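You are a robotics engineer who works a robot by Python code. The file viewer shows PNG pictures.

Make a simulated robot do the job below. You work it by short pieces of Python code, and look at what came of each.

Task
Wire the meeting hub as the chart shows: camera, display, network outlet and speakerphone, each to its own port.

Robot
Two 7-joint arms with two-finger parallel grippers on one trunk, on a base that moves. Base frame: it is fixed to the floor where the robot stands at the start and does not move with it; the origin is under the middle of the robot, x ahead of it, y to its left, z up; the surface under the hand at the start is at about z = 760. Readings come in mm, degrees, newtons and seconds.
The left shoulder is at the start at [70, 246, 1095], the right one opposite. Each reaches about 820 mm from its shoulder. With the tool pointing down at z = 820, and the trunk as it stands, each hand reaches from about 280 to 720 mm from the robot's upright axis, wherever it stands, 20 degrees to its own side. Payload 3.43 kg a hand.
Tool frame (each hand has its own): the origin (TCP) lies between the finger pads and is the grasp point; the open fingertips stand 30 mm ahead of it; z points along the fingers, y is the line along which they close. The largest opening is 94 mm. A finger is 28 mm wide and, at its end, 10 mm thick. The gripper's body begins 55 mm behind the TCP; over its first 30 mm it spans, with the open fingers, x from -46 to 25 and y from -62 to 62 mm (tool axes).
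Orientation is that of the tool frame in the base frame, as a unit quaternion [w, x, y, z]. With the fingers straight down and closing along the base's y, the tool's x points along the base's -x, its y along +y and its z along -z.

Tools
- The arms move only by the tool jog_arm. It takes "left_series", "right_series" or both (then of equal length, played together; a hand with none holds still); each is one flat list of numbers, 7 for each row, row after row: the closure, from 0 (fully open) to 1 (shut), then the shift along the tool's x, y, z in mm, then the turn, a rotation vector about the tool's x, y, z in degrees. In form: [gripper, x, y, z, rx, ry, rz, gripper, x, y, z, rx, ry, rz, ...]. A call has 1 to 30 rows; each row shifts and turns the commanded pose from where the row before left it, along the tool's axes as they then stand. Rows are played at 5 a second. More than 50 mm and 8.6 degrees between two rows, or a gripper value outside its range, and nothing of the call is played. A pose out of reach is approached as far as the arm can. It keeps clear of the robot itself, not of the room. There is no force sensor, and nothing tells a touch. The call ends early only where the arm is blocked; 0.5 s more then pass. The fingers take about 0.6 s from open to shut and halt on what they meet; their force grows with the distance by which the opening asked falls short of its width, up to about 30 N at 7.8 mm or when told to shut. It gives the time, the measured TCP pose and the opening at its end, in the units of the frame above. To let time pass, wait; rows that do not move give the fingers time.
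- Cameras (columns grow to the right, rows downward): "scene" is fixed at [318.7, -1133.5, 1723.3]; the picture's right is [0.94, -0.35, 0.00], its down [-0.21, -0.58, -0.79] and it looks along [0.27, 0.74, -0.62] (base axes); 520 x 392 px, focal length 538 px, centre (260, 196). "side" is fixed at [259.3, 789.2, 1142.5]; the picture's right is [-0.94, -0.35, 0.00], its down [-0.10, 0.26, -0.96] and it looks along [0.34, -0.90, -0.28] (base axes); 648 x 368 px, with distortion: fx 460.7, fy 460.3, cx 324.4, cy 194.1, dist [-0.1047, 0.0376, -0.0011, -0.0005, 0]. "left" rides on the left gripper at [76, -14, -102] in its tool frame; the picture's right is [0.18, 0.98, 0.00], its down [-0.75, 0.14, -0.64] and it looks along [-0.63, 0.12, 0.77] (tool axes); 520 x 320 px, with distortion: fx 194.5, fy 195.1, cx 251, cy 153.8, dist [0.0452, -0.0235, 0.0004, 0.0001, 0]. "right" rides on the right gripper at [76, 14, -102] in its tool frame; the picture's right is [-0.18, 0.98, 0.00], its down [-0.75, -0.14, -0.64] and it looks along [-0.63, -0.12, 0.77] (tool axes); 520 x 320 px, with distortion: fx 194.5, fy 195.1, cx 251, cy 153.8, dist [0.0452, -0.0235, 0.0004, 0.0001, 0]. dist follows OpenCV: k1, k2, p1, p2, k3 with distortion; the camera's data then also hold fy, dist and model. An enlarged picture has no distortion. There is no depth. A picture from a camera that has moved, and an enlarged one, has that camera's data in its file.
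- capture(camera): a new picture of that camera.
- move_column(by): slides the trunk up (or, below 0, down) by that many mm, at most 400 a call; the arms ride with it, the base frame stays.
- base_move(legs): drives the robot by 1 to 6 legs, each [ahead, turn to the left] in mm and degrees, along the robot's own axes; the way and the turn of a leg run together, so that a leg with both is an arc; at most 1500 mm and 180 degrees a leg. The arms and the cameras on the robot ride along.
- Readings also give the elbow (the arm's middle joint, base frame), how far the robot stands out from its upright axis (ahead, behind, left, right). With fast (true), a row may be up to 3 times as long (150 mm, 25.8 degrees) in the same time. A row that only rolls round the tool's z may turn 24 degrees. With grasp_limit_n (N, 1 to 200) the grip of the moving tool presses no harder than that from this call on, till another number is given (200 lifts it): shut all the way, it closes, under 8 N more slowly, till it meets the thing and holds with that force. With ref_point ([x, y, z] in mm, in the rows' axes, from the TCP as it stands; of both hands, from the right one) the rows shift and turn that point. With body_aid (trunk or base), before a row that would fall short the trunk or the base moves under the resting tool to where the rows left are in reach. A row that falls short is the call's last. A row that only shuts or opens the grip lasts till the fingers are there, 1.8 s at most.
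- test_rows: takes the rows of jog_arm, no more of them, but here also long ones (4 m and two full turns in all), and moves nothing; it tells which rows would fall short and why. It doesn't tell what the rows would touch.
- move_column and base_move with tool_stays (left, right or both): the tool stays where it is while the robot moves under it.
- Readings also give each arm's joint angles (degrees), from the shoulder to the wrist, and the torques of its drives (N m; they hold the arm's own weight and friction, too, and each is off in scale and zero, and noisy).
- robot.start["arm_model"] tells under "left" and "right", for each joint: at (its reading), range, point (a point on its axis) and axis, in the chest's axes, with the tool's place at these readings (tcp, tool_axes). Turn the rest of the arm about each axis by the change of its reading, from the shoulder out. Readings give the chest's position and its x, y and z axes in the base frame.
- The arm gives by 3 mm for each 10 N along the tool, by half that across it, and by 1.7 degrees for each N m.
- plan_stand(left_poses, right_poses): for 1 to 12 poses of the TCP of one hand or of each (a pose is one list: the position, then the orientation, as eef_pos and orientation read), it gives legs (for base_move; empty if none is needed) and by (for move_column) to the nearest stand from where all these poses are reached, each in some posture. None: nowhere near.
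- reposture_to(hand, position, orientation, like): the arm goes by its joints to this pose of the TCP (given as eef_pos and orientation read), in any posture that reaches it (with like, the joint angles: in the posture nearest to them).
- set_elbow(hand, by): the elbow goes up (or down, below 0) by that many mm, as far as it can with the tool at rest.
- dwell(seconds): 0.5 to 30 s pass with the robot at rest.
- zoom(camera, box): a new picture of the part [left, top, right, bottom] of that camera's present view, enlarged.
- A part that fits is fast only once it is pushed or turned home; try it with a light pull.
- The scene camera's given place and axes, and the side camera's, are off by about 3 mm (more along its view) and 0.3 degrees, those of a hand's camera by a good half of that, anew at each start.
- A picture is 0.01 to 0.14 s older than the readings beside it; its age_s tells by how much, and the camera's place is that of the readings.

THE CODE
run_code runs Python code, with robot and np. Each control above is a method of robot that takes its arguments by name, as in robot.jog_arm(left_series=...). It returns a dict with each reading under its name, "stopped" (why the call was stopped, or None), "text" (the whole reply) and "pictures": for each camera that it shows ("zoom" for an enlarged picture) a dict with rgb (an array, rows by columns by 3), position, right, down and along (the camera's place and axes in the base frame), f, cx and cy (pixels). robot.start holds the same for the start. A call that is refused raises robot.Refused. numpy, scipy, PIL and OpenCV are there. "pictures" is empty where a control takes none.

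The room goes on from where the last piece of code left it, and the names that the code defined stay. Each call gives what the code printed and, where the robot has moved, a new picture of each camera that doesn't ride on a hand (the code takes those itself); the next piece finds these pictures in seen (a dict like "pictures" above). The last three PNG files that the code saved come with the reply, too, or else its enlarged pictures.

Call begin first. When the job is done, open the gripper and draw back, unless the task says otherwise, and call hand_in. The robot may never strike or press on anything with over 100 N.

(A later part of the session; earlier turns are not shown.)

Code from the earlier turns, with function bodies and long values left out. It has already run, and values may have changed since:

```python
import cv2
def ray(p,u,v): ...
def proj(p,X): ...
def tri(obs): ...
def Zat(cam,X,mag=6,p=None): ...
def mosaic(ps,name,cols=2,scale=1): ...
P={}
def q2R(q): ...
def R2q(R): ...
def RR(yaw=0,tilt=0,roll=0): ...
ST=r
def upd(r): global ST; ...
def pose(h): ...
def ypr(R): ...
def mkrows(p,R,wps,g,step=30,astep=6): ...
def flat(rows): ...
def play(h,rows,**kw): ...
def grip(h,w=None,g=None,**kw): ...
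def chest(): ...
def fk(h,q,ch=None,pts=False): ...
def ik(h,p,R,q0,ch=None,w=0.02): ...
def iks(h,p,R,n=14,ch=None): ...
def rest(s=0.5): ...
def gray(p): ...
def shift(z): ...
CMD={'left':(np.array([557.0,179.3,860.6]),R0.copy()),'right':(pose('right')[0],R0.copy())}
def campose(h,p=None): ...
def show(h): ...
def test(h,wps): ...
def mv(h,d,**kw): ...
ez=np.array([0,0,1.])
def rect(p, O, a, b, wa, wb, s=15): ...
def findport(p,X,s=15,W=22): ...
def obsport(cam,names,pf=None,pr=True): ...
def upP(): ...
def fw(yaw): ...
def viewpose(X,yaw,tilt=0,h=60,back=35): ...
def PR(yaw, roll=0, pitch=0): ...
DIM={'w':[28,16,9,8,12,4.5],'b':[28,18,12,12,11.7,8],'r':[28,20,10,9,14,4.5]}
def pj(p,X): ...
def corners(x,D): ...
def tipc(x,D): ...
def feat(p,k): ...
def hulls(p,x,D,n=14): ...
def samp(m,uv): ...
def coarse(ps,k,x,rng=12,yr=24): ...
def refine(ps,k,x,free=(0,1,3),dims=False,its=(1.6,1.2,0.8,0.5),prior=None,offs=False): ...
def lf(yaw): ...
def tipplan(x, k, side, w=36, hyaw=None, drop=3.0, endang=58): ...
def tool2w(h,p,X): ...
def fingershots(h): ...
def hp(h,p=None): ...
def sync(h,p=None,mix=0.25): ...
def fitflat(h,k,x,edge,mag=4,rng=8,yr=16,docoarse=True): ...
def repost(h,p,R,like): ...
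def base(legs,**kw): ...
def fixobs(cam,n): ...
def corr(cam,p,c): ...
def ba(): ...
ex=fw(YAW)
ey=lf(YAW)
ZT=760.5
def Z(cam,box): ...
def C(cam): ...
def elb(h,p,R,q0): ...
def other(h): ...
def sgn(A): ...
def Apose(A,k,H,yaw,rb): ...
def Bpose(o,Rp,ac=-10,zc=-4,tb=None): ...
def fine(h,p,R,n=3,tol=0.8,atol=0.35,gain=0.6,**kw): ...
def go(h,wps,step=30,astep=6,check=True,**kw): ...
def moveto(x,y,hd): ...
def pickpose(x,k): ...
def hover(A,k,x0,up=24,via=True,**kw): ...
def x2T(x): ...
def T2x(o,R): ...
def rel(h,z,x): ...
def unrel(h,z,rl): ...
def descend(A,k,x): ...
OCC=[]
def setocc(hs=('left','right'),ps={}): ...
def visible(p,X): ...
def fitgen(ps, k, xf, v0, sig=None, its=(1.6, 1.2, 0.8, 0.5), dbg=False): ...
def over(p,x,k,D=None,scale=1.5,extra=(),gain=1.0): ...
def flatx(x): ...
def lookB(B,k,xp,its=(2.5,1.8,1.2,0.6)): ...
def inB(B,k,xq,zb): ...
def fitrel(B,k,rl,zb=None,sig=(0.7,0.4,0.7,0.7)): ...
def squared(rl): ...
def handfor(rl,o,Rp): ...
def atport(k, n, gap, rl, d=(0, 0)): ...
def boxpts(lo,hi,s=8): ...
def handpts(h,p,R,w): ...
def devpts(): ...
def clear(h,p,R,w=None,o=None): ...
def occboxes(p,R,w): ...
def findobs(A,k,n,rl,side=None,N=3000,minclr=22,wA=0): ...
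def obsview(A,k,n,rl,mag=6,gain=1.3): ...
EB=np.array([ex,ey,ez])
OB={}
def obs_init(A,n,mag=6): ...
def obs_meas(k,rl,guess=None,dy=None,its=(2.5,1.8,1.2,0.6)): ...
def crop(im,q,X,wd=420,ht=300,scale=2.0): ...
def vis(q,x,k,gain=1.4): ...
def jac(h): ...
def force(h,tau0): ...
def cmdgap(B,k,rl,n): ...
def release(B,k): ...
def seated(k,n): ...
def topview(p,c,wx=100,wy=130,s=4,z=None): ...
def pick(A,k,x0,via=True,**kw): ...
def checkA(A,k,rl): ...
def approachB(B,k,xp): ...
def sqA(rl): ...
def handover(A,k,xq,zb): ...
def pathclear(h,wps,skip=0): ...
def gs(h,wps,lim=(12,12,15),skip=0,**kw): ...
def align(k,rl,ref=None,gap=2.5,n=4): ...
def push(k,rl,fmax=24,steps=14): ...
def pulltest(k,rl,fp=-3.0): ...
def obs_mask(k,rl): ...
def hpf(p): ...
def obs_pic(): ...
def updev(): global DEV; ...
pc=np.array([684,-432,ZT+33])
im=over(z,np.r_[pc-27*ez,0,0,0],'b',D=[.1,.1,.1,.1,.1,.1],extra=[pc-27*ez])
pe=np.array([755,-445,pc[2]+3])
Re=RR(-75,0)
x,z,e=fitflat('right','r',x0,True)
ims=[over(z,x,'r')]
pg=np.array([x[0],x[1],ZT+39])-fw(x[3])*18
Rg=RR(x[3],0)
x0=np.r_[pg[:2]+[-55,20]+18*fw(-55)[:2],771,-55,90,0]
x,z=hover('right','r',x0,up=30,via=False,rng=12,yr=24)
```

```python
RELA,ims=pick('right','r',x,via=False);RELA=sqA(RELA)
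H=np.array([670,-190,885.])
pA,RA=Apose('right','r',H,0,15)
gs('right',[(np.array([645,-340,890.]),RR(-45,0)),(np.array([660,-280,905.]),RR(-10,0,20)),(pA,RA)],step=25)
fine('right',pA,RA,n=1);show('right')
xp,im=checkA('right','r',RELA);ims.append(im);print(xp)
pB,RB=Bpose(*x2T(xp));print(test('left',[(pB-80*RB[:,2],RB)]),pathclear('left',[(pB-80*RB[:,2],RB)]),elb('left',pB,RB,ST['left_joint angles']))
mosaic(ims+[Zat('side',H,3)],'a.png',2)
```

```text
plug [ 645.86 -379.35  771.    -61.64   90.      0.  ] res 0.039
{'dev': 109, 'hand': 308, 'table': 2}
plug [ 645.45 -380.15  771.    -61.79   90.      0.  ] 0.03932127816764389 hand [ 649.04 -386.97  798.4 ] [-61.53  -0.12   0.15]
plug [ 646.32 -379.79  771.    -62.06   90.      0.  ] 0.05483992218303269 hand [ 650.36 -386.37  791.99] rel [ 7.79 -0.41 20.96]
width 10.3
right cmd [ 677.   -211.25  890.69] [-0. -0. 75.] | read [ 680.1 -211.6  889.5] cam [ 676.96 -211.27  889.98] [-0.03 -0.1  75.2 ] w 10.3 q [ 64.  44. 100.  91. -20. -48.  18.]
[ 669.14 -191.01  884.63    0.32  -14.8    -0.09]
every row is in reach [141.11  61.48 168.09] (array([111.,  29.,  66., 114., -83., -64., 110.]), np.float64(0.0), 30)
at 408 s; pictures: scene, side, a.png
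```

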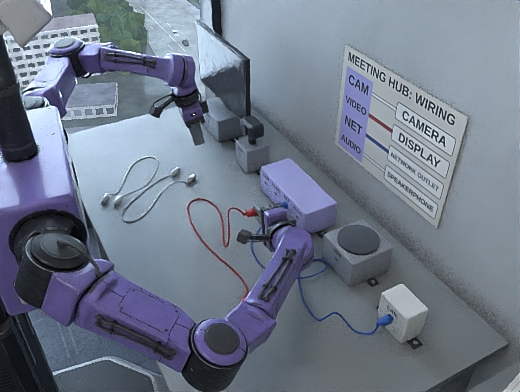

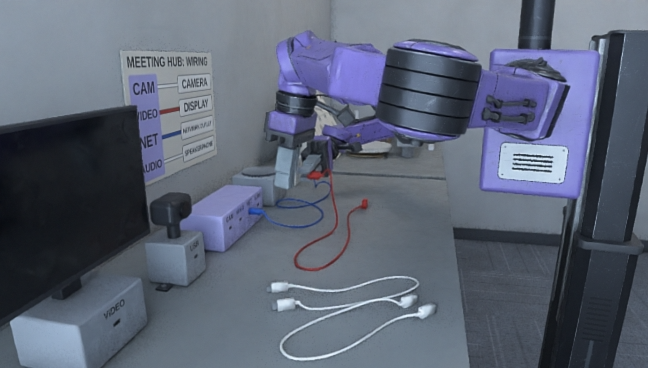

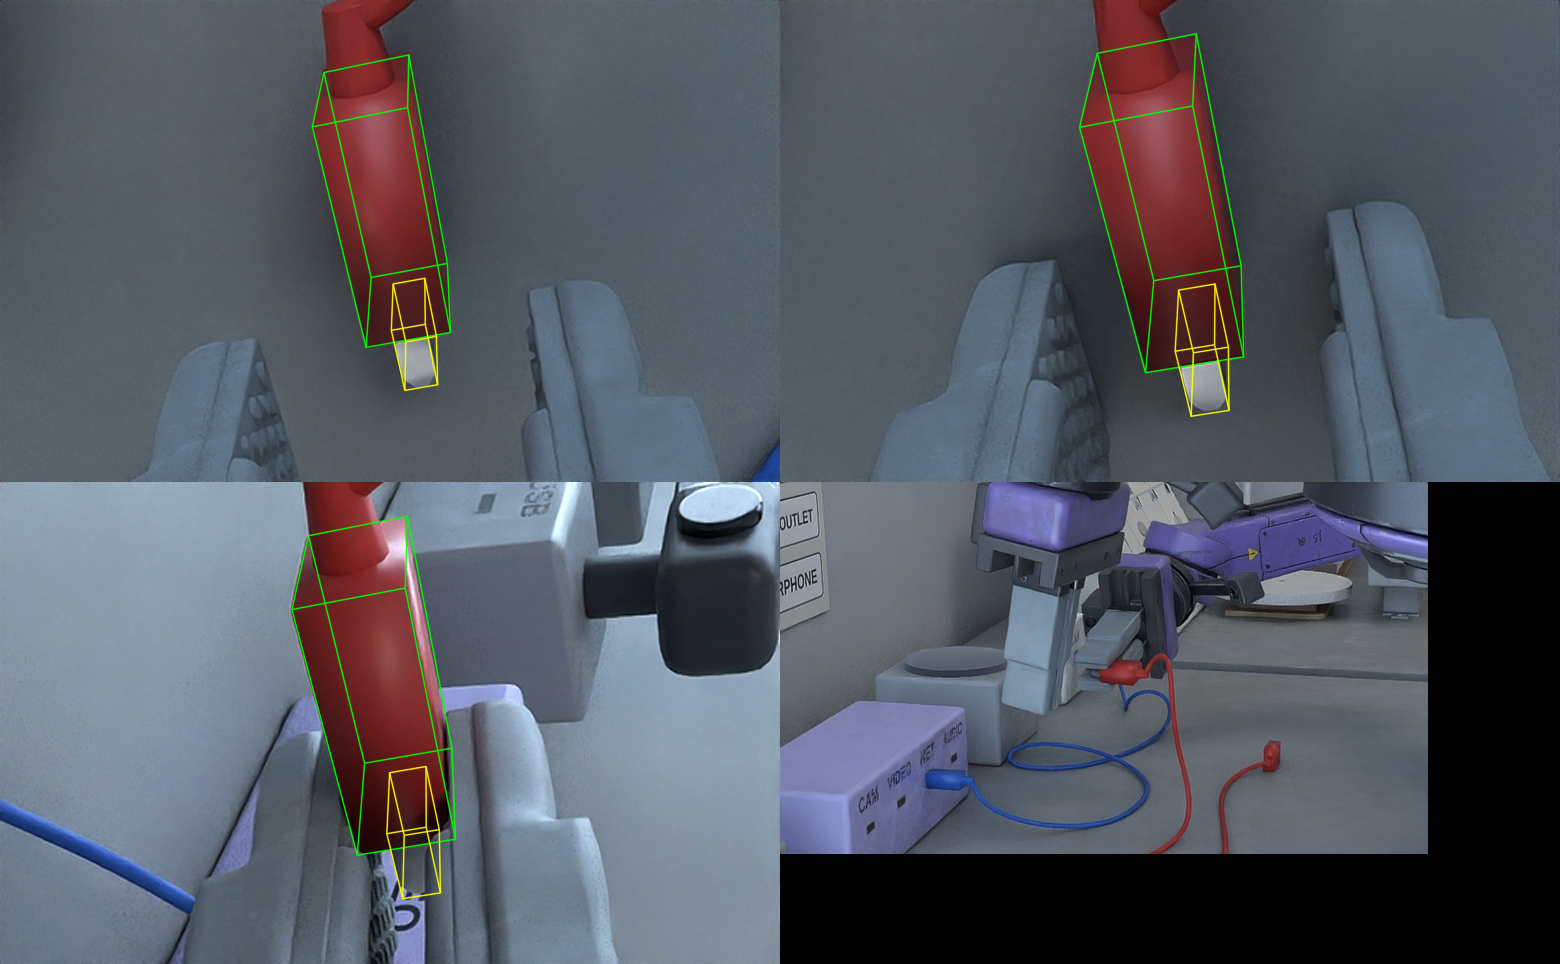

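```python
xq,zb=approachB('left','r',xp)
mosaic([over(zb,xq,'r',gain=1.3),Zat('right',H-25*ex,2),Zat('side',H,5),Zat('scene',H,5)],'a.png',2)
```

```text
seen by left offset [ 1.66  1.01 -1.5 ] res 0.111 [48]
at 416 s; pictures: scene, side, a.png
```

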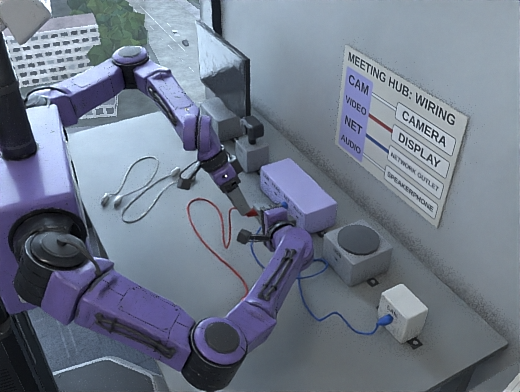

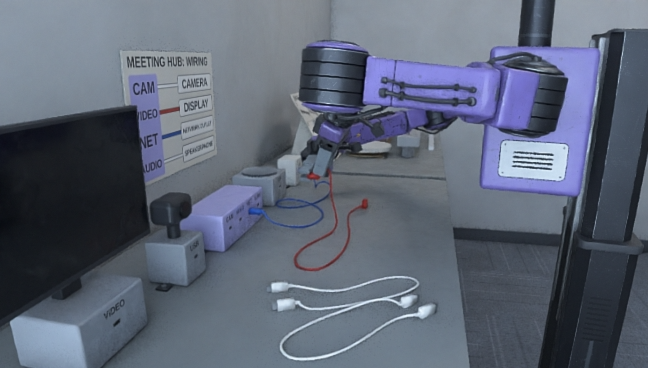

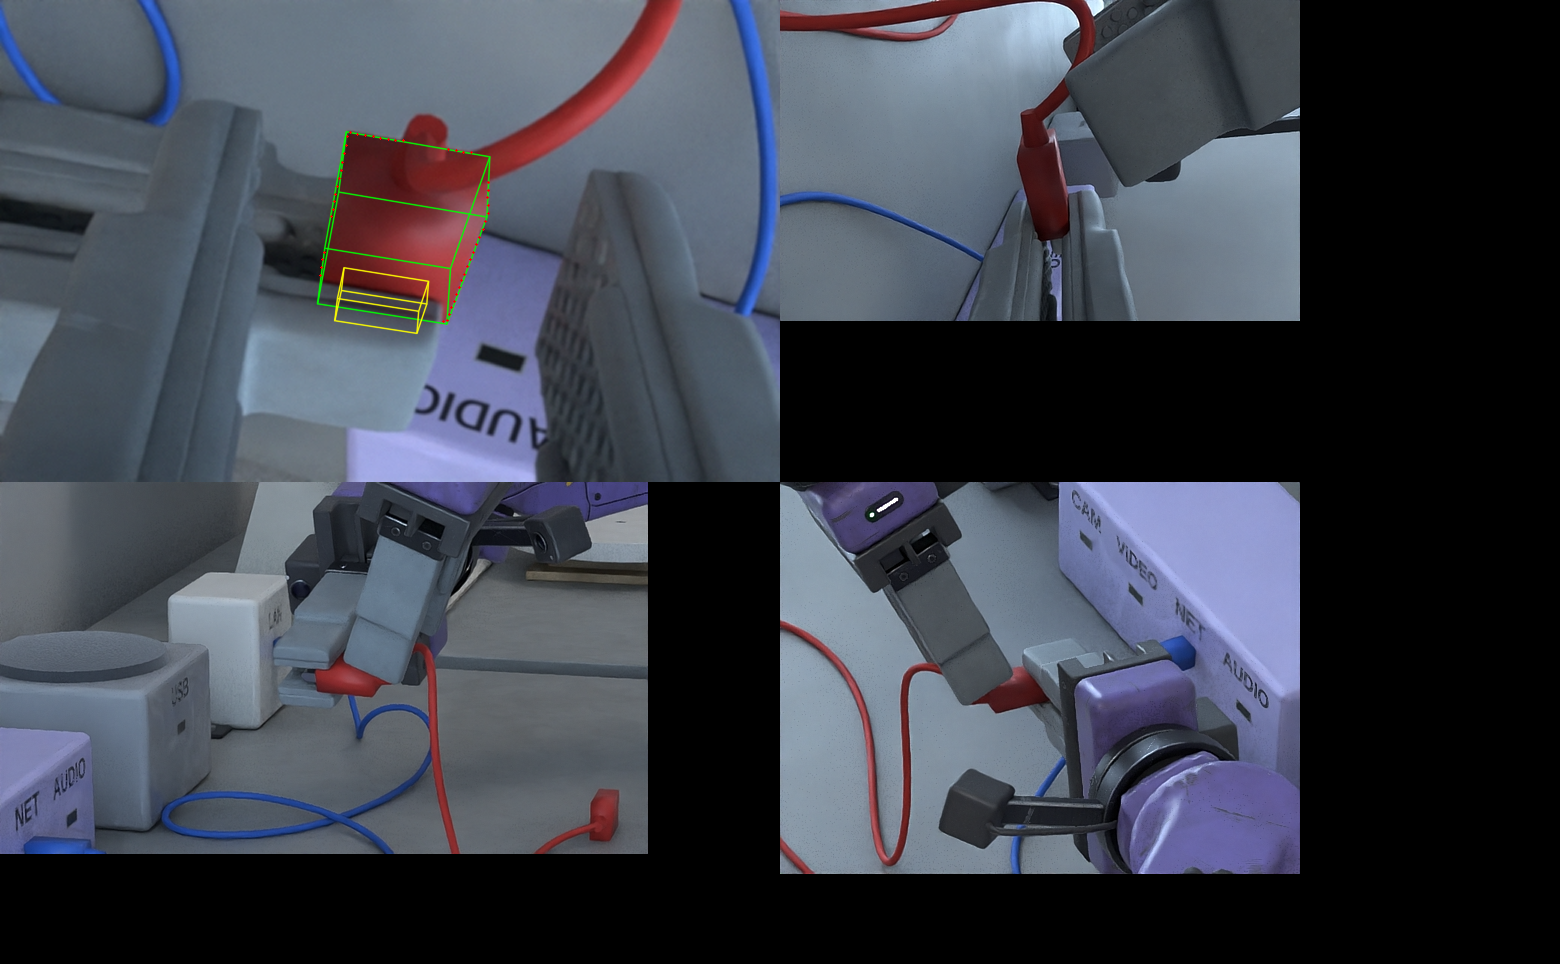

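```python
RELB,ims=handover('right','r',xq,zb)
xp=unrel('left',None,RELB)
zs_=Zat('side',H,6);zsc=Zat('scene',H,6)
mosaic(ims+[over(zs_,xp,'r',scale=1.2),over(zsc,xp,'r',scale=1.2)],'a.png',2)
```

```text
seen by left offset [ 1.47 -0.99 -1.78] res 0.038 [45]
seen by left offset [-0.03  0.09  0.05] res 0.044 [48]
corner in plug frame [-10.62  -0.74  -4.45] angles [ 0.   21.64  0.36]
width 20.1
rel change [-0.03  0.   -0.55 -0.68] res 0.055 [30]
[-25.54   0.    29.23] 20.1
at 425 s; pictures: scene, side, a.png
```

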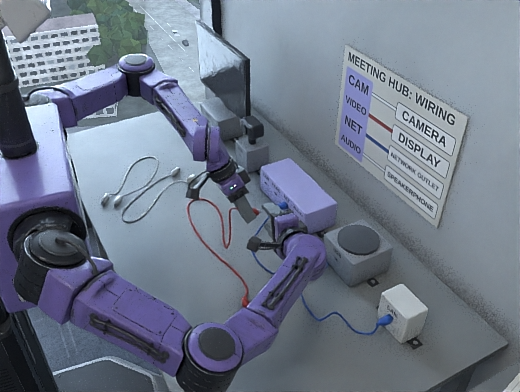

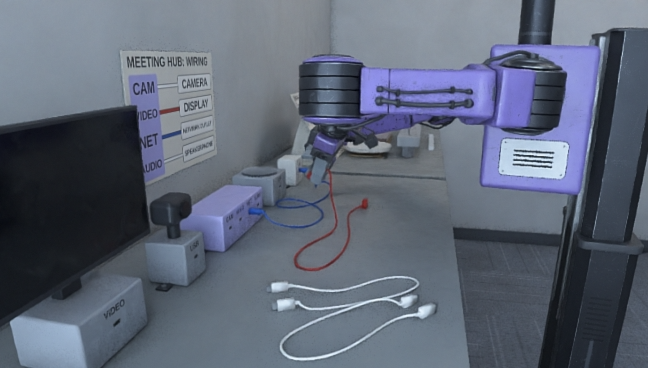

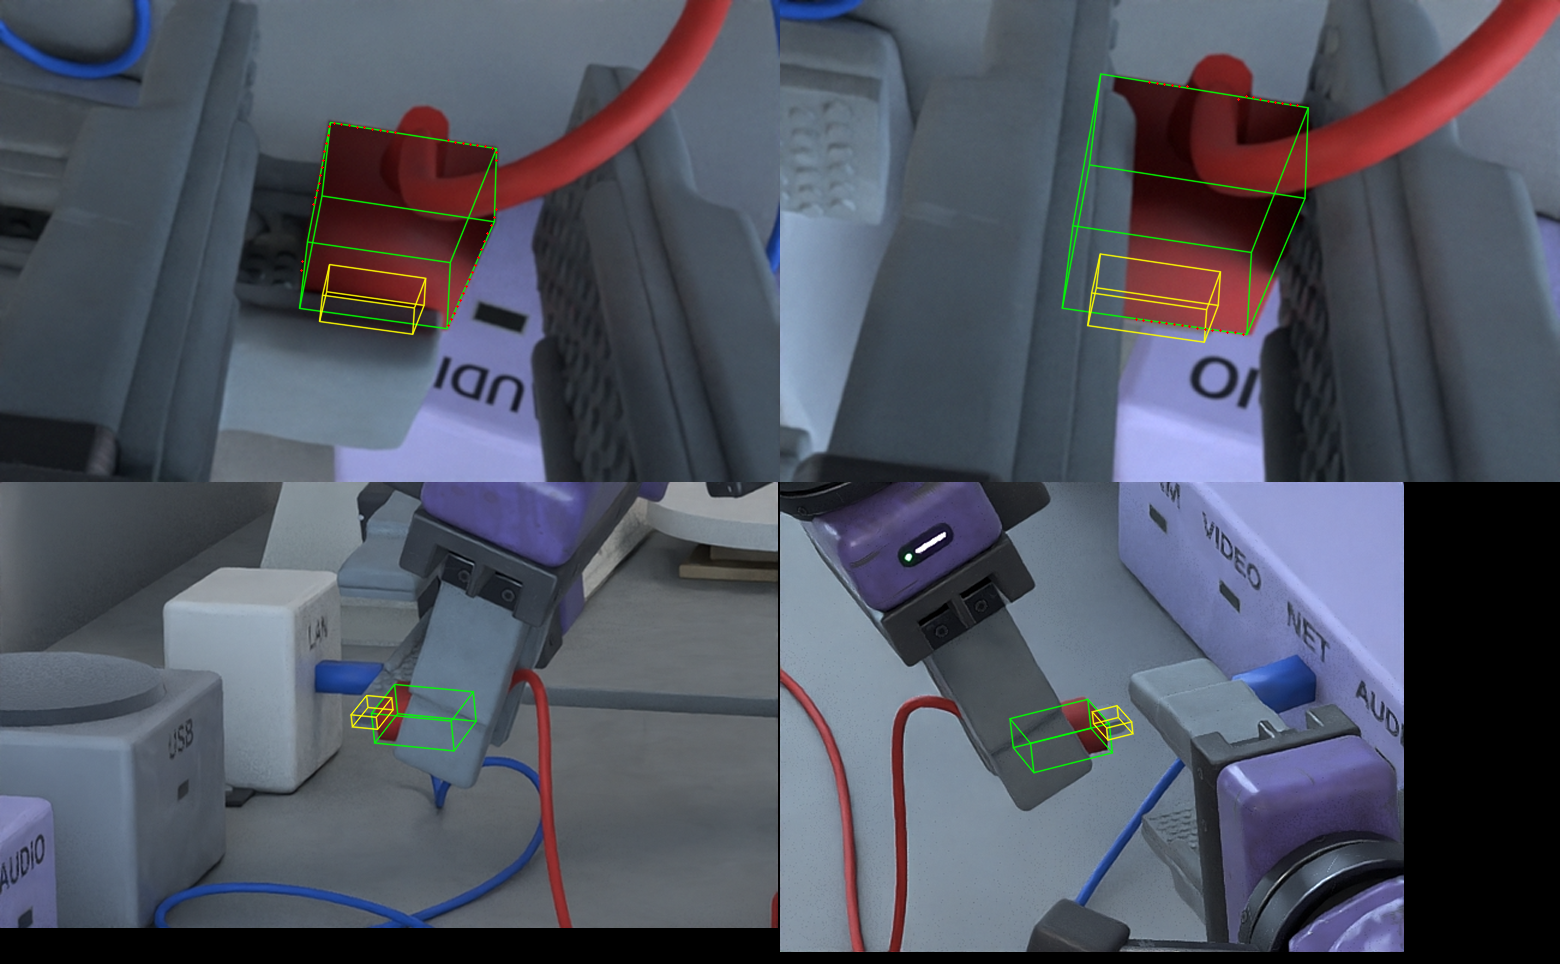

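```python
_other=other
def other(h): return OB['B'] if h in('side','scene') else _other(h)
def obs_start(cam,B,k,n,rl,mag=6):
    obs_init(cam,n,mag);OB['B']=B;obs_mask(k,rl)
pA,RA=CMD['right'];gs('right',[(pA-50*RA[:,2]+20*ez,RA),(np.array([620,-420,960.]),RR(0,10))],lim=(10,5,15))
p,R=atport('r','disp',8,RELB);print(p,ypr(R))
wp=[(np.array([680,-100,900.]),RR(0,22,0)),(np.array([680,120,890.]),R),(np.array([660,300,880.]),R),(p-20*ex+20*ez,R),(p-10*ex,R)]
print(pathclear('left',wp),test('left',wp),clear('left',*atport('r','disp',-9,RELB)))
gs('left',wp,step=20);fine('left',p,R,step=8);show('left')
obs_start('side','left','r','disp',RELB)
d,q,x=obs_meas('r',RELB);ims=[i[::-1,::-1] for i in vis(q,x,'r')]
mosaic(ims+[Zat('left',P['disp'],3),Zat('side',P['disp']+60*ez,2)],'a.png',2)
```

```text
[664.47 379.6  823.35] [ 8.2  20.96  0.  ]
[ 37.69 143.1   29.83] every row is in reach {'dev': 11, 'hand': 676, 'table': 30}
left cmd [664.47 379.6  823.35] [ 8.2  20.96  0.  ] | read [664.9 380.3 822. ] cam [665.08 380.32 823.33] [ 7.8  20.63  0.02] w 20.1 q [ 94.  84.  70.  83. -74. -63.  25.]
port seen off by [-0.    0.04 -0.06] size 15.0 x 5.5
tip gap 8.63  dy 0.39 dz 0.26 | by hand: 7.40 0.39 -0.22 ang [-0.4  0.  -0.3] res 0.05 [20] cc 1.00 [-0.  0.]
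at 440 s; pictures: scene, side, a.png
```

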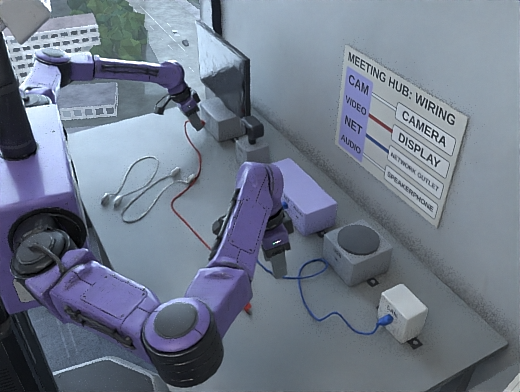

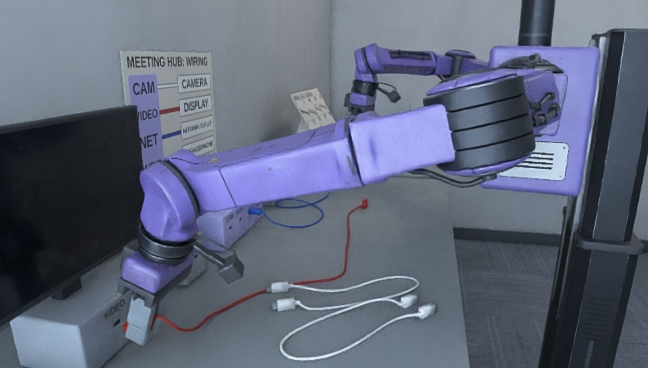

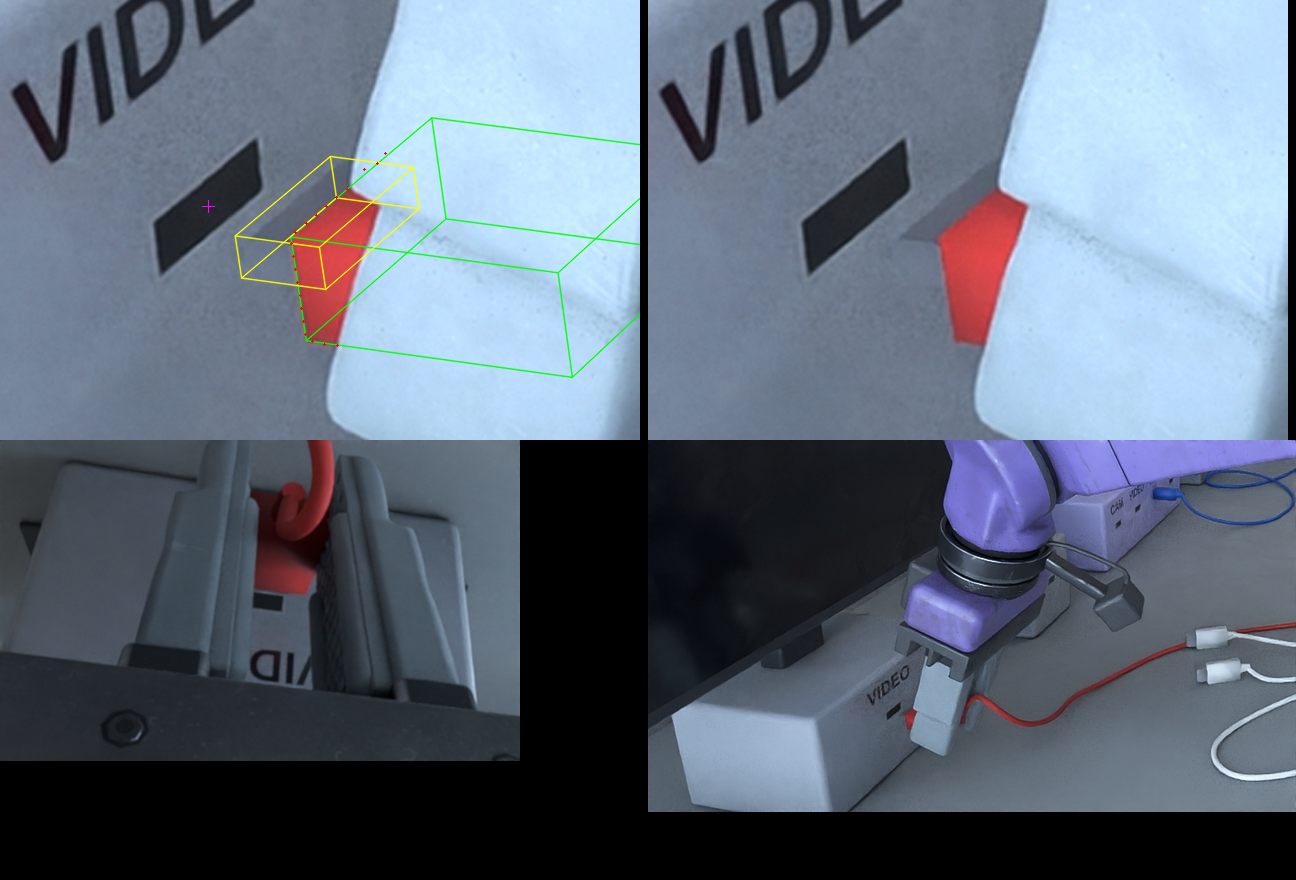

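```python
PW={'r':15.0,'w':13.0,'b':13.2}
def edge_dy(B,k,n,rl,dbg=None):
    z=Zat(B,P[n],6);s_=1 if B=='left' else -1;s=15
    im=rect(z,P[n],s_*ey,ez,14,8,s).astype(np.float32);g=cv2.GaussianBlur(im.mean(2),(0,0),1.5)
    if dbg is not None: dbg.append(im.astype(np.uint8))
    # darkest band of rows just inside the far edge
    c0=int((14+PW[k]/2-3.5)*s);c1=int((14+PW[k]/2-2)*s)
    col=g[:,c0:c1].mean(1);r0=int(np.argmin(cv2.GaussianBlur(col[:,None],(0,0),8)[3*s:13*s,0]))+3*s
    pr=g[r0-8:r0+9].mean(0);a=int((14+PW[k]/2-3)*s);b=int((14+PW[k]/2+3)*s)
    gr=np.gradient(pr);i=a+int(np.argmax(gr[a:b]));lo=pr[i-12];hi=pr[i+8]
    if hi<1.5*lo: return None
    w=np.clip(gr[i-4:i+5],0,None);u=(w@np.arange(i-4,i+5))/w.sum()
    off=s_*(u/s-14-PW[k]/2)
    return ey@(unrel(B,z,rl)[:3]-P[n])-off,off
def align(k,rl,ref=None,gap=2.5,n=5,dbg=None):
    B=other(OB['A']);dyl=None
    for i in range(n):
        dy=None
        if ref=='edge':
            r_=edge_dy(B,k,OB['n'],rl,dbg);print('  edge',r_)
            if r_: dy=r_[0]
        elif ref:
            zr=Zat(B,P[ref],6);dd,_=findport(zr,P[ref])
            if dd:
                dy=ey@(unrel(B,zr,rl)[:3]-P[OB['n']]-(dd['X']-P[ref]));print('  ref port off',EB@(dd['X']-P[ref]))
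        d,q,x=obs_meas(k,rl,OB.get('v'),dy=dy);g=-d[0]-DIM[k][3]
        if g<gap+1.2 and abs(d[1])<0.5 and abs(d[2])<0.45: break
        if i<n-1: mv(B,max(g-gap,0)*0.9*ex-d[1]*ey*(0.8 if dy is not None else 0.5)-d[2]*ez*0.8,step=3,check=False);rest()
    return d,q,x
dbg=[];d,q,x=align('r',RELB,ref='edge',gap=4,dbg=dbg)
mosaic([i[::-1,::-1] for i in vis(q,x,'r',1.0)]+dbg[:1]+dbg[-1:],'a.png',2)
```

```text
edge (np.float64(0.43024551918059245), np.float64(-0.040520175454769713))
tip gap 8.64  dy 0.43 dz 0.28 | by hand: 7.40 0.39 -0.22 ang [-0.4  0.  -0.3] res 0.01 [17] cc 1.00 [-0.  0.]
  edge (np.float64(-0.3495890837191664), np.float64(-0.5552990522108487))
tip gap 4.32  dy -0.35 dz 0.57 | by hand: 4.53 -0.90 0.09 ang [-0.3  0.1 -0.3] res 0.06 [21] cc 1.00 [-0.  0.]
  edge (np.float64(-0.3124418074851998), np.float64(-0.5071444963250293))
tip gap 4.20  dy -0.31 dz 0.36 | by hand: 4.42 -0.82 -0.23 ang [-0.3  0.1 -0.3] res 0.03 [18] cc 1.00 [-0. -0.]
at 443 s; pictures: scene, side, a.png
```

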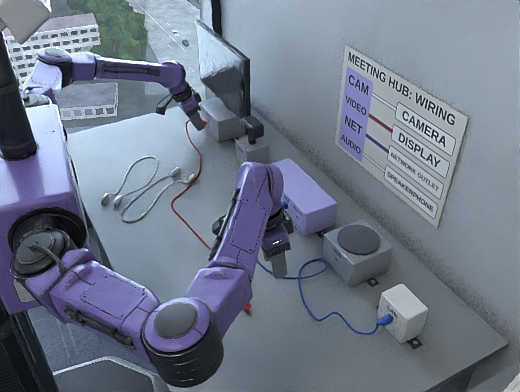

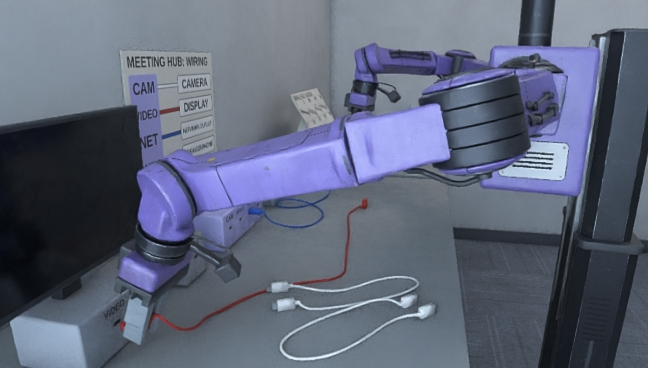

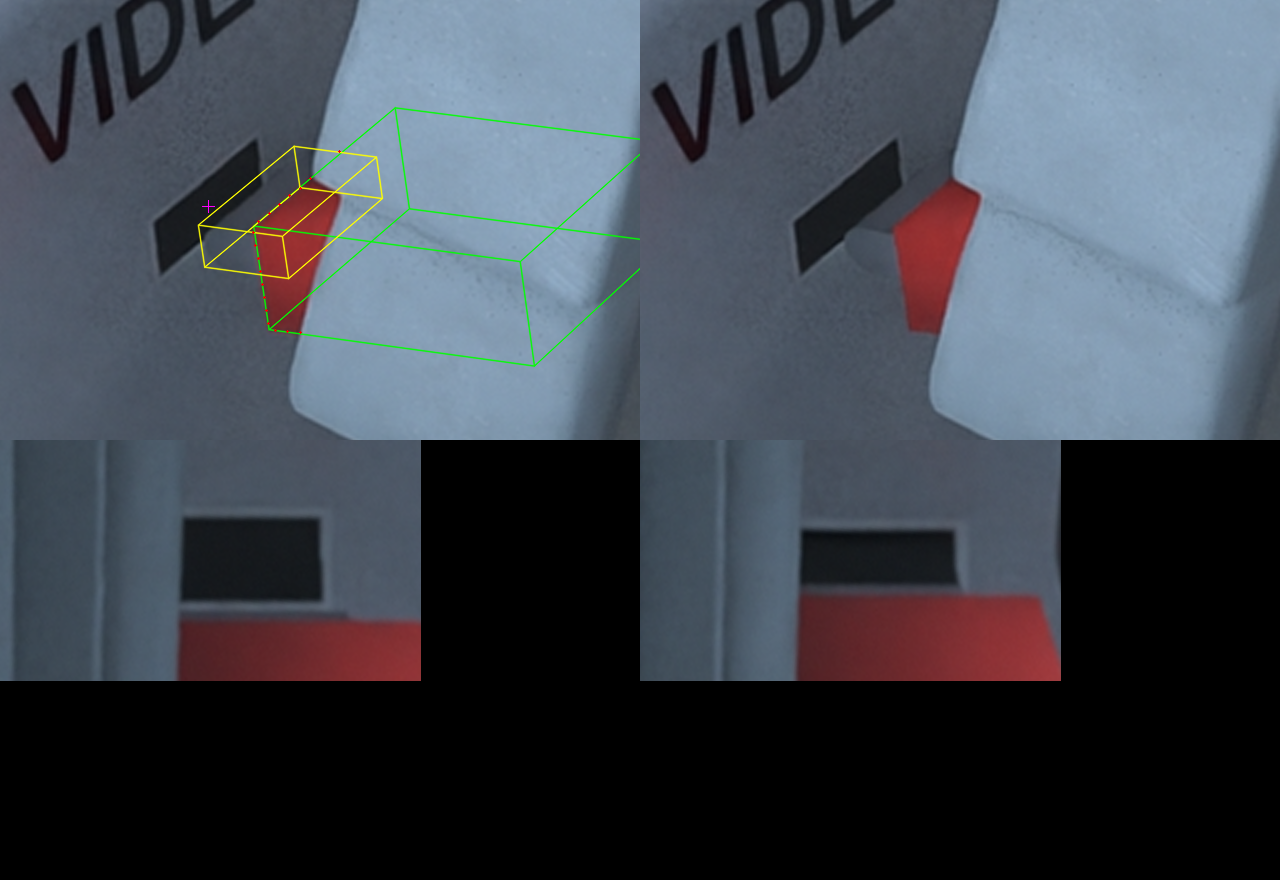

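```python
def push(k,rl,fmax=24,steps=16,st=1.5):
    B=other(OB['A']);n=OB['n'];L=DIM[k][3];OB['tau0']=tau0=np.array(ST[B+'_joint torques']);last=None
    for i in range(steps):
        mv(B,st*ex,step=0.8,check=False);rest()
        d,q,x=obs_meas(k,rl,OB['v'],dy=0);F=force(B,tau0);dep=d[0]+L
        print('     depth %.2f'%dep,'F',F,'cmd %.1f'%cmdgap(B,k,rl,n))
        if dep<2.5 and F[0]>8 and last is not None and dep-last<0.5: print('blocked at the mouth');return False,vis(q,x,k)
        if last is not None and dep>L-0.7 and dep-last<0.25 and F[0]>13: print('home');return True,vis(q,x,k)
        if F[0]>fmax: print('force limit');return False,vis(q,x,k)
        last=dep
    return False,vis(q,x,k)
ok,im=push('r',RELB);mosaic([i[::-1,::-1] for i in im],'a.png',2)
```

```text
tip gap 2.43  dy 0.00 dz -0.24 | by hand: 0.46 -0.34 -0.99 ang [-0.3  0.2 -0.2] res 0.04 [18] cc 0.99 [0. 0.]
     depth -2.43 F [-1.12  0.54  1.59] cmd 2.0
tip gap 1.87  dy 0.00 dz -1.20 | by hand: 1.23 0.95 -1.43 ang [-0.3  0.2 -0.2] res 0.05 [19] cc 1.00 [-0.  0.]
     depth -1.87 F [-1.25  0.17  1.14] cmd 0.5
tip gap -0.10  dy 0.00 dz -0.73 | by hand: -0.64 1.71 -0.35 ang [-0.2  0.1 -0.2] res 0.05 [17] cc 1.00 [0. 0.]
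     depth 0.10 F [-0.96  0.17  1.31] cmd -1.0
tip gap -2.49  dy 0.00 dz -2.26 | by hand: -1.71 1.66 -1.23 ang [-0.2  0.2 -0.3] res 0.06 [17] cc 1.00 [-0.  0.]
     depth 2.49 F [-0.03  0.21  0.65] cmd -2.5
tip gap -2.66  dy -0.00 dz -2.21 | by hand: -1.80 0.79 -1.71 ang [-0.1  0.1 -0.4] res 0.05 [18] cc 1.00 [0. 0.]
     depth 2.66 F [3.91 0.07 0.65] cmd -4.0
tip gap -2.53  dy -0.00 dz -2.20 | by hand: -1.86 0.58 -1.96 ang [-0.1  0.2 -0.5] res 0.05 [17] cc 1.00 [-0.   0.1]
     depth 2.53 F [ 6.99  0.08 -0.07] cmd -5.5
tip gap -2.60  dy 0.00 dz -2.33 | by hand: -2.14 2.58 -0.71 ang [-0.   0.3 -0.6] res 0.04 [17] cc 1.00 [-0.   0.1]
     depth 2.60 F [9.31 0.74 0.57] cmd -7.0
pos err [-6.48  0.81 -1.87]
tip gap -2.56  dy 0.00 dz -5.29 | by hand: -1.25 2.22 -2.68 ang [ 0.   0.4 -0.6] res 0.10 [16] cc 1.00 [-0.   0.1]
     depth 2.56 F [13.08 -0.1  -0.56] cmd -8.5
pos err [-7.86  0.6  -2.17]
tip gap -2.65  dy 0.00 dz -2.83 | by hand: -2.08 1.50 -1.89 ang [-0.1  0.3 -0.8] res 0.04 [16] cc 1.00 [-0.   0.1]
     depth 2.65 F [15.58  0.73  0.87] cmd -10.0
pos err [-9.25  0.58 -2.17]
tip gap -2.90  dy -0.00 dz -2.92 | by hand: -1.44 1.05 -1.91 ang [-0.1  0.2 -1.2] res 0.00 [17] cc 1.00 [-0.   0.1]
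     depth 2.90 F [19.    1.3   2.86] cmd -11.5
pos err [-10.63   0.67  -1.87]
tip gap -3.18  dy -0.00 dz -3.05 | by hand: -1.91 2.61 -0.85 ang [-0.1  0.3 -1.4] res 0.06 [16] cc 0.99 [-0.  0.]
     depth 3.18 F [23.58  2.31  2.68] cmd -13.0
pos err [-12.52   1.35  -0.67]
tip gap -3.33  dy -0.00 dz -3.12 | by hand: -1.63 2.32 -2.12 ang [-0.   0.3 -1.5] res 0.03 [16] cc 0.99 [-0.   0.1]
     depth 3.33 F [26.53  2.05  2.79] cmd -14.5
force limit
at 457 s; pictures: scene, side, a.png
```

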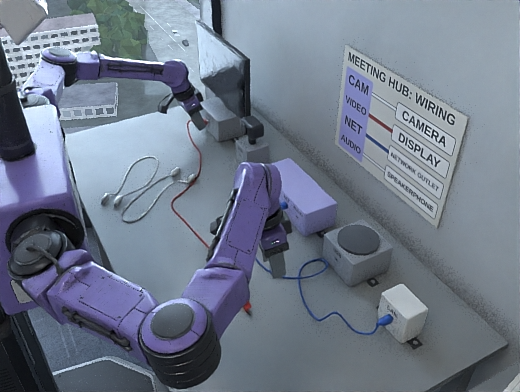

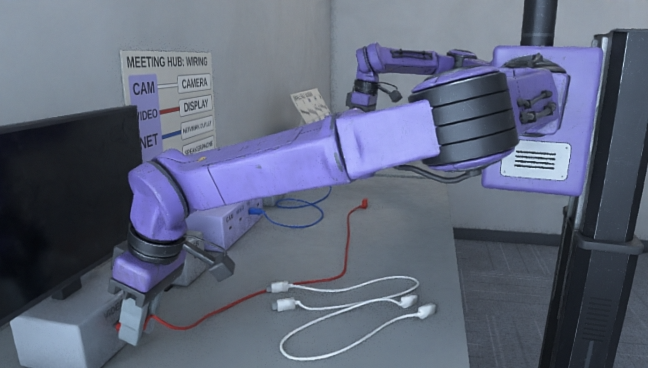

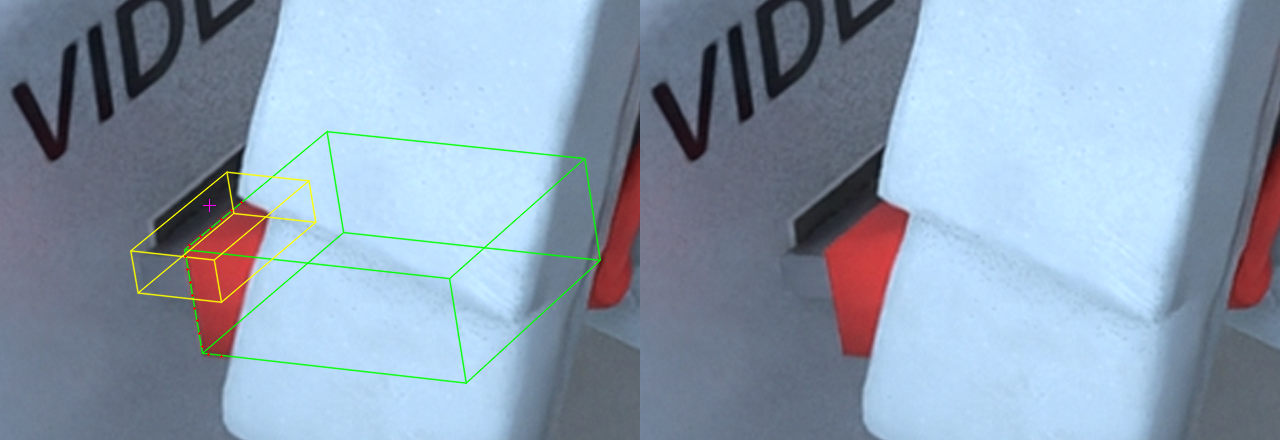

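```python
mv('left',-20*ex,step=4,check=False);rest();sync('left')
RELB,zb=fitrel('left','r',RELB);print(RELB[0],ypr(RELB[1].T))
LB={}
def lab_img(B,n,z,s=12):
    s_=1 if B=='left' else -1
    im=rect(z,P[n]+s_*ey*4+ez*15,s_*ey,ez,10,12,s).astype(np.float32)
    g=np.log(cv2.GaussianBlur(im.mean(2),(0,0),1.2)+5);return g,im
def lab_init(B,k,n,rl,ref=None):
    if ref:
        zr=Zat(B,P[ref],6);dd,_=findport(zr,P[ref]);off=ey@(dd['X']-P[ref])
    else: off=edge_dy(B,k,n,rl)[1]
    z=Zat(B,P[n]+6*ez,6);g,im=lab_img(B,n,z);s=12
    a0,a1=(6.5,13.5) if k!='b' else (4,9)
    LB.update(off=off,t=g[5*s:19*s,int(a0*s):int(a1*s)].copy(),o=(5*s,int(a0*s)));print('label ref: port off %.2f'%off)
    im=im.astype(np.uint8).copy();cv2.rectangle(im,(int(a0*s),5*s),(int(a1*s),19*s),(0,255,0));return im
def lab_dy(B,k,n,rl):
    z=Zat(B,P[n]+6*ez,6);g,im=lab_img(B,n,z);s_=1 if B=='left' else -1
    r=cv2.matchTemplate(g,LB['t'],cv2.TM_CCOEFF_NORMED);j0,i0=LB['o'];R_=40
    w=r[j0-R_:j0+R_+1,i0-R_:i0+R_+1];j,i=np.unravel_index(w.argmax(),w.shape)
    off=LB['off']+s_*(i-R_)/12
    return ey@(unrel(B,z,rl)[:3]-P[n])-off,w.max()
p,R=atport('r','disp',10,RELB);fine('left',p,R,step=8)
im=lab_init('left','r','disp',RELB);print(lab_dy('left','r','disp',RELB))
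OB['v']=None;d,q,x=obs_meas('r',RELB,dy=lab_dy('left','r','disp',RELB)[0])
mosaic([i[::-1,::-1] for i in vis(q,x,'r',1.0)]+[im,over(zb,unrel('left',zb,RELB),'r',scale=1.2,gain=1.3)],'a.png',2)
```

```text
rel change [-0.22  0.   -0.32 -0.17] res 0.043 [18]
[-25.75   0.    28.91] [-0.   20.78  0.  ]
label ref: port off -0.51
(np.float64(-0.47595874959934537), np.float32(0.99979776))
tip gap 11.79  dy -0.48 dz 1.11 | by hand: 10.90 -0.99 0.27 ang [-0.2  0.1 -0.1] res 0.01 [22] cc 0.99 [ 0. -0.]
at 463 s; pictures: scene, side, a.png
```

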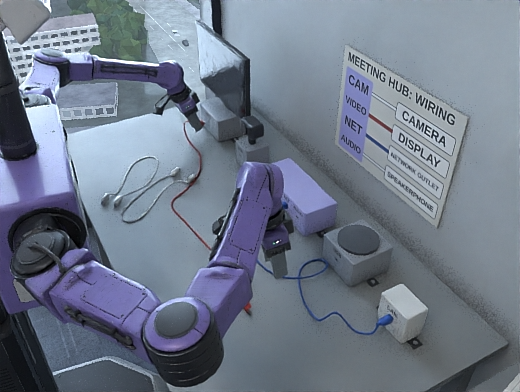

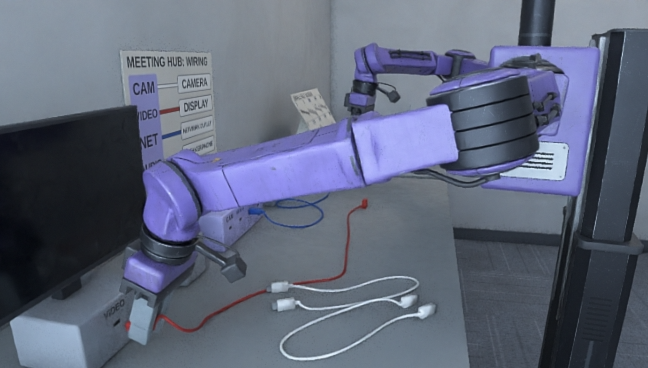

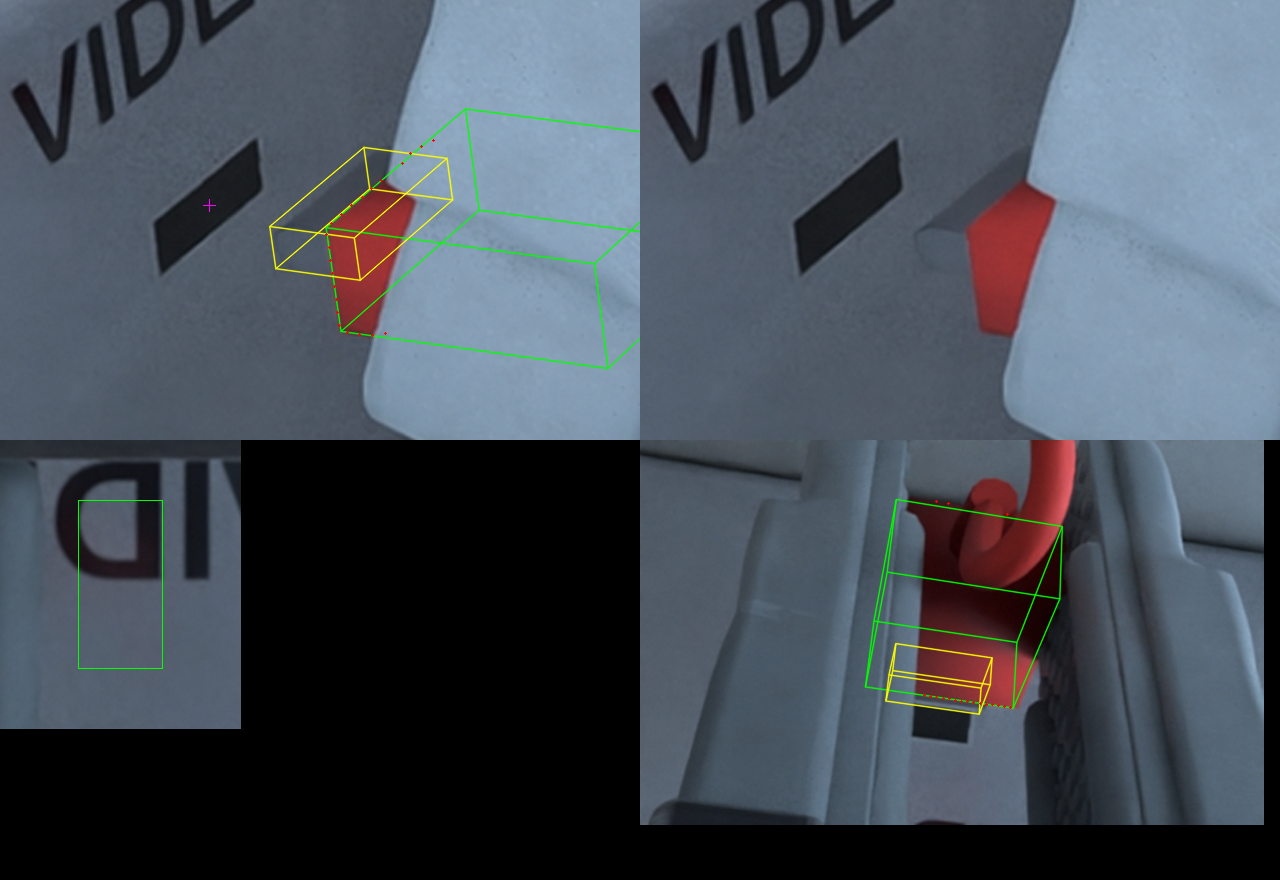

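```python
def meas(k,rl):
    B=other(OB['A']);dy,cc=lab_dy(B,k,OB['n'],rl)
    d,q,x=obs_meas(k,rl,OB.get('v'),dy=dy if cc>0.8 else None)
    if cc<=0.8: print('   label lost',cc)
    return d,q,x
def servo(k,rl,n=22,gain=0.6,enter=1.8):
    B=other(OB['A']);L=DIM[k][3];tau0=None
    for i in range(n):
        d,q,x=meas(k,rl);g=-d[0]-L;e=max(abs(d[1]),abs(d[2])*1.2)
        if tau0 is None or g>1.5: tau0=np.array(ST[B+'_joint torques']);OB['tau0']=tau0
        F=force(B,tau0)
        if g<-enter: print('entered',F);return True,vis(q,x,k,1.1)
        if F[0]>6: print('contact',F);return False,vis(q,x,k,1.1)
        if g>5: f=min(2.5,g-3.5)
        elif e<0.7: f=1.0
        elif g>1.5: f=0.4
        elif g>-0.3: f=0.0 if e>1.0 else 0.5
        else: f=0.6
        mv(B,f*ex-gain*(d[1]*ey+d[2]*ez),step=3,check=False);rest()
    return False,vis(q,x,k,1.1)
ok,im=servo('r',RELB);mosaic([i[::-1,::-1] for i in im],'a.png',2)
```

```text
tip gap 11.78  dy -0.48 dz 1.10 | by hand: 10.90 -0.99 0.27 ang [-0.2  0.1 -0.1] res 0.02 [22] cc 0.99 [-0. -0.]
tip gap 9.56  dy -0.39 dz 0.90 | by hand: 7.47 -0.65 1.04 ang [-0.2  0.1 -0.1] res 0.05 [21] cc 1.00 [-0.  0.]
tip gap 5.90  dy -0.91 dz 0.20 | by hand: 5.22 -0.17 -0.29 ang [-0.2  0.2 -0.1] res 0.05 [20] cc 1.00 [-0.   0.1]
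tip gap 4.08  dy 0.56 dz 1.16 | by hand: 2.28 0.21 0.86 ang [-0.4  0.1 -0.1] res 0.05 [20] cc 1.00 [-0.  0.]
tip gap 3.42  dy 1.51 dz 0.75 | by hand: 2.26 0.83 0.17 ang [-0.2  0.1 -0.1] res 0.06 [20] cc 1.00 [-0. -0.]
tip gap 3.74  dy 0.24 dz 0.06 | by hand: 3.23 -0.77 -0.89 ang [-0.2  0.1 -0.1] res 0.01 [19] cc 1.00 [-0. -0.]
tip gap 1.95  dy -0.55 dz -0.33 | by hand: 1.58 0.03 -0.98 ang [-0.3  0.2 -0.1] res 0.03 [18] cc 0.99 [0. 0.]
tip gap 0.41  dy -0.10 dz -1.63 | by hand: -1.06 1.06 -1.93 ang [-0.1  0.1 -0. ] res 0.02 [19] cc 1.00 [-0.  0.]
tip gap 0.22  dy -0.18 dz 0.19 | by hand: -0.37 -0.85 -1.00 ang [-0.3  0.   0. ] res 0.01 [20] cc 0.99 [0. 0.]
tip gap 0.23  dy -0.18 dz 0.07 | by hand: -0.37 -0.85 -1.12 ang [-0.3  0.   0. ] res 0.05 [22] cc 0.99 [0. 0.]
tip gap -0.32  dy 0.82 dz -0.45 | by hand: -1.25 -0.27 -1.04 ang [-0.3  0.  -0.1] res 0.01 [21] cc 1.00 [0. 0.]
tip gap -1.25  dy -0.15 dz -0.54 | by hand: -1.41 -0.16 -0.39 ang [-0.1 -0.2  0.1] res 0.03 [16] cc 0.99 [0. 0.]
tip gap -2.16  dy 0.20 dz -0.41 | by hand: -3.07 -0.14 -1.17 ang [-0.3 -0.1 -0. ] res 0.00 [18] cc 0.99 [0. 0.]
entered [5.78 1.85 0.58]
at 475 s; pictures: scene, side, a.png
```

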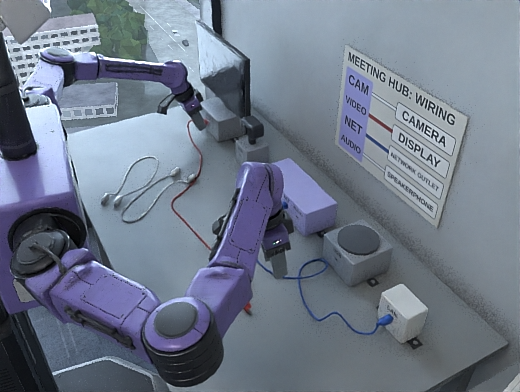

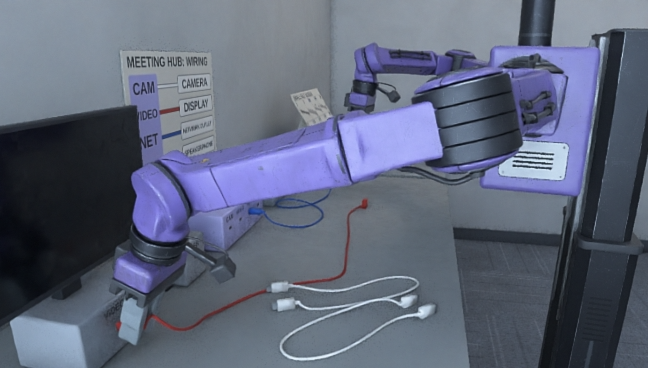

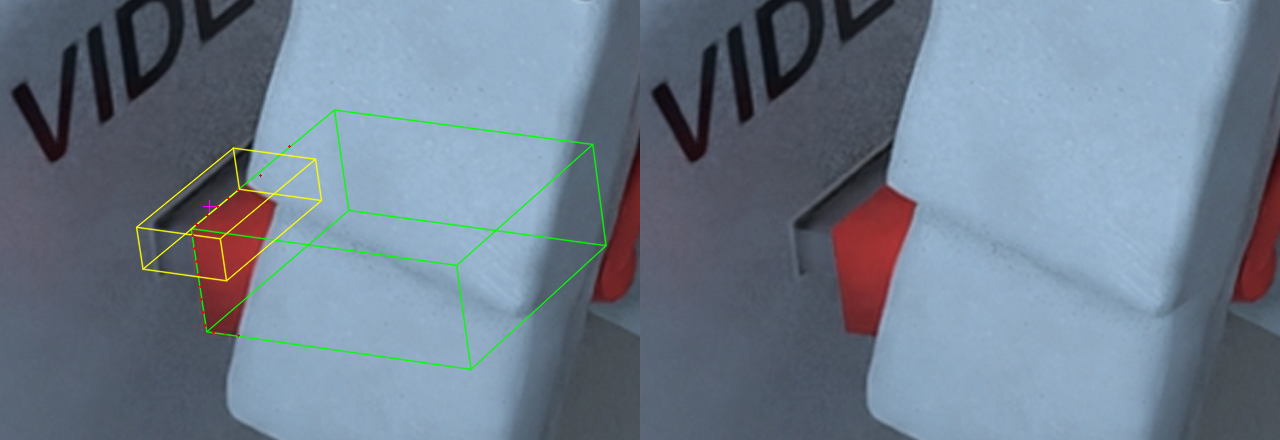

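```python
DIM['r'][3]=8
def push(k,rl,fmax=25,steps=16,st=1.5):
    B=other(OB['A']);n=OB['n'];L=DIM[k][3];tau0=OB['tau0'];last=None
    for i in range(steps):
        mv(B,st*ex,step=0.8,check=False);rest()
        d,q,x=meas(k,rl);F=force(B,tau0);dep=d[0]+L
        print('     depth %.2f'%dep,'F',F,'cmd %.1f'%cmdgap(B,k,rl,n))
        if dep<1.5 and F[0]>11 and last is not None and dep-last<0.3: print('blocked at the mouth');return False,vis(q,x,k,1.1)
        if last is not None and dep>L-0.7 and dep-last<0.25 and F[0]>14: print('home');return True,vis(q,x,k,1.1)
        if F[0]>fmax: print('force limit');return False,vis(q,x,k,1.1)
        last=dep
    return False,vis(q,x,k,1.1)
ok,im=push('r',RELB);mosaic([i[::-1,::-1] for i in im],'a.png',2)
```

```text
tip gap -1.77  dy 0.20 dz -0.43 | by hand: -1.91 0.44 -0.92 ang [-0.3 -0.1 -0.1] res 0.04 [19] cc 0.99 [0. 0.]
     depth 1.77 F [7.26 2.06 1.54] cmd -4.3
tip gap -2.16  dy 0.27 dz -0.35 | by hand: -3.07 0.34 -1.28 ang [-0.5 -0.2 -0.2] res 0.01 [17] cc 0.99 [0. 0.]
     depth 2.16 F [7.63 3.15 2.57] cmd -5.8
tip gap -2.92  dy 0.11 dz -0.14 | by hand: -5.08 0.27 -0.84 ang [-0.5 -0.1 -0.3] res 0.02 [18] cc 0.99 [0. 0.]
     depth 2.92 F [9.73 3.14 1.97] cmd -7.3
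tip gap -3.78  dy 0.03 dz -0.16 | by hand: -5.59 -0.64 -1.59 ang [-0.4 -0.1 -0.4] res 0.05 [18] cc 0.99 [0. 0.]
     depth 3.78 F [10.43  2.36  2.46] cmd -8.8
tip gap -4.33  dy 0.05 dz -0.14 | by hand: -5.47 0.71 -1.12 ang [-0.6 -0.1 -0.5] res 0.05 [17] cc 0.99 [0. 0.]
     depth 4.33 F [13.    3.54  2.35] cmd -10.3
tip gap -7.54  dy -0.12 dz -0.40 | by hand: -7.82 0.45 -1.07 ang [-0.5 -0.1 -0.3] res 0.05 [19] cc 0.99 [0. 0.]
     depth 7.54 F [12.11  3.31  1.43] cmd -11.8
tip gap -8.47  dy -0.06 dz -0.34 | by hand: -9.83 0.18 -0.42 ang [-0.4 -0.2 -0.1] res 0.03 [18] cc 0.99 [ 0. -0.]
     depth 8.47 F [9.75 2.65 1.74] cmd -13.3
tip gap -8.50  dy -0.10 dz -0.32 | by hand: -9.16 -1.11 -0.30 ang [-0.4 -0.  -0.5] res 0.03 [18] cc 0.99 [ 0. -0.]
     depth 8.50 F [16.69  3.4   2.1 ] cmd -14.8
home
at 485 s; pictures: scene, side, a.png
```

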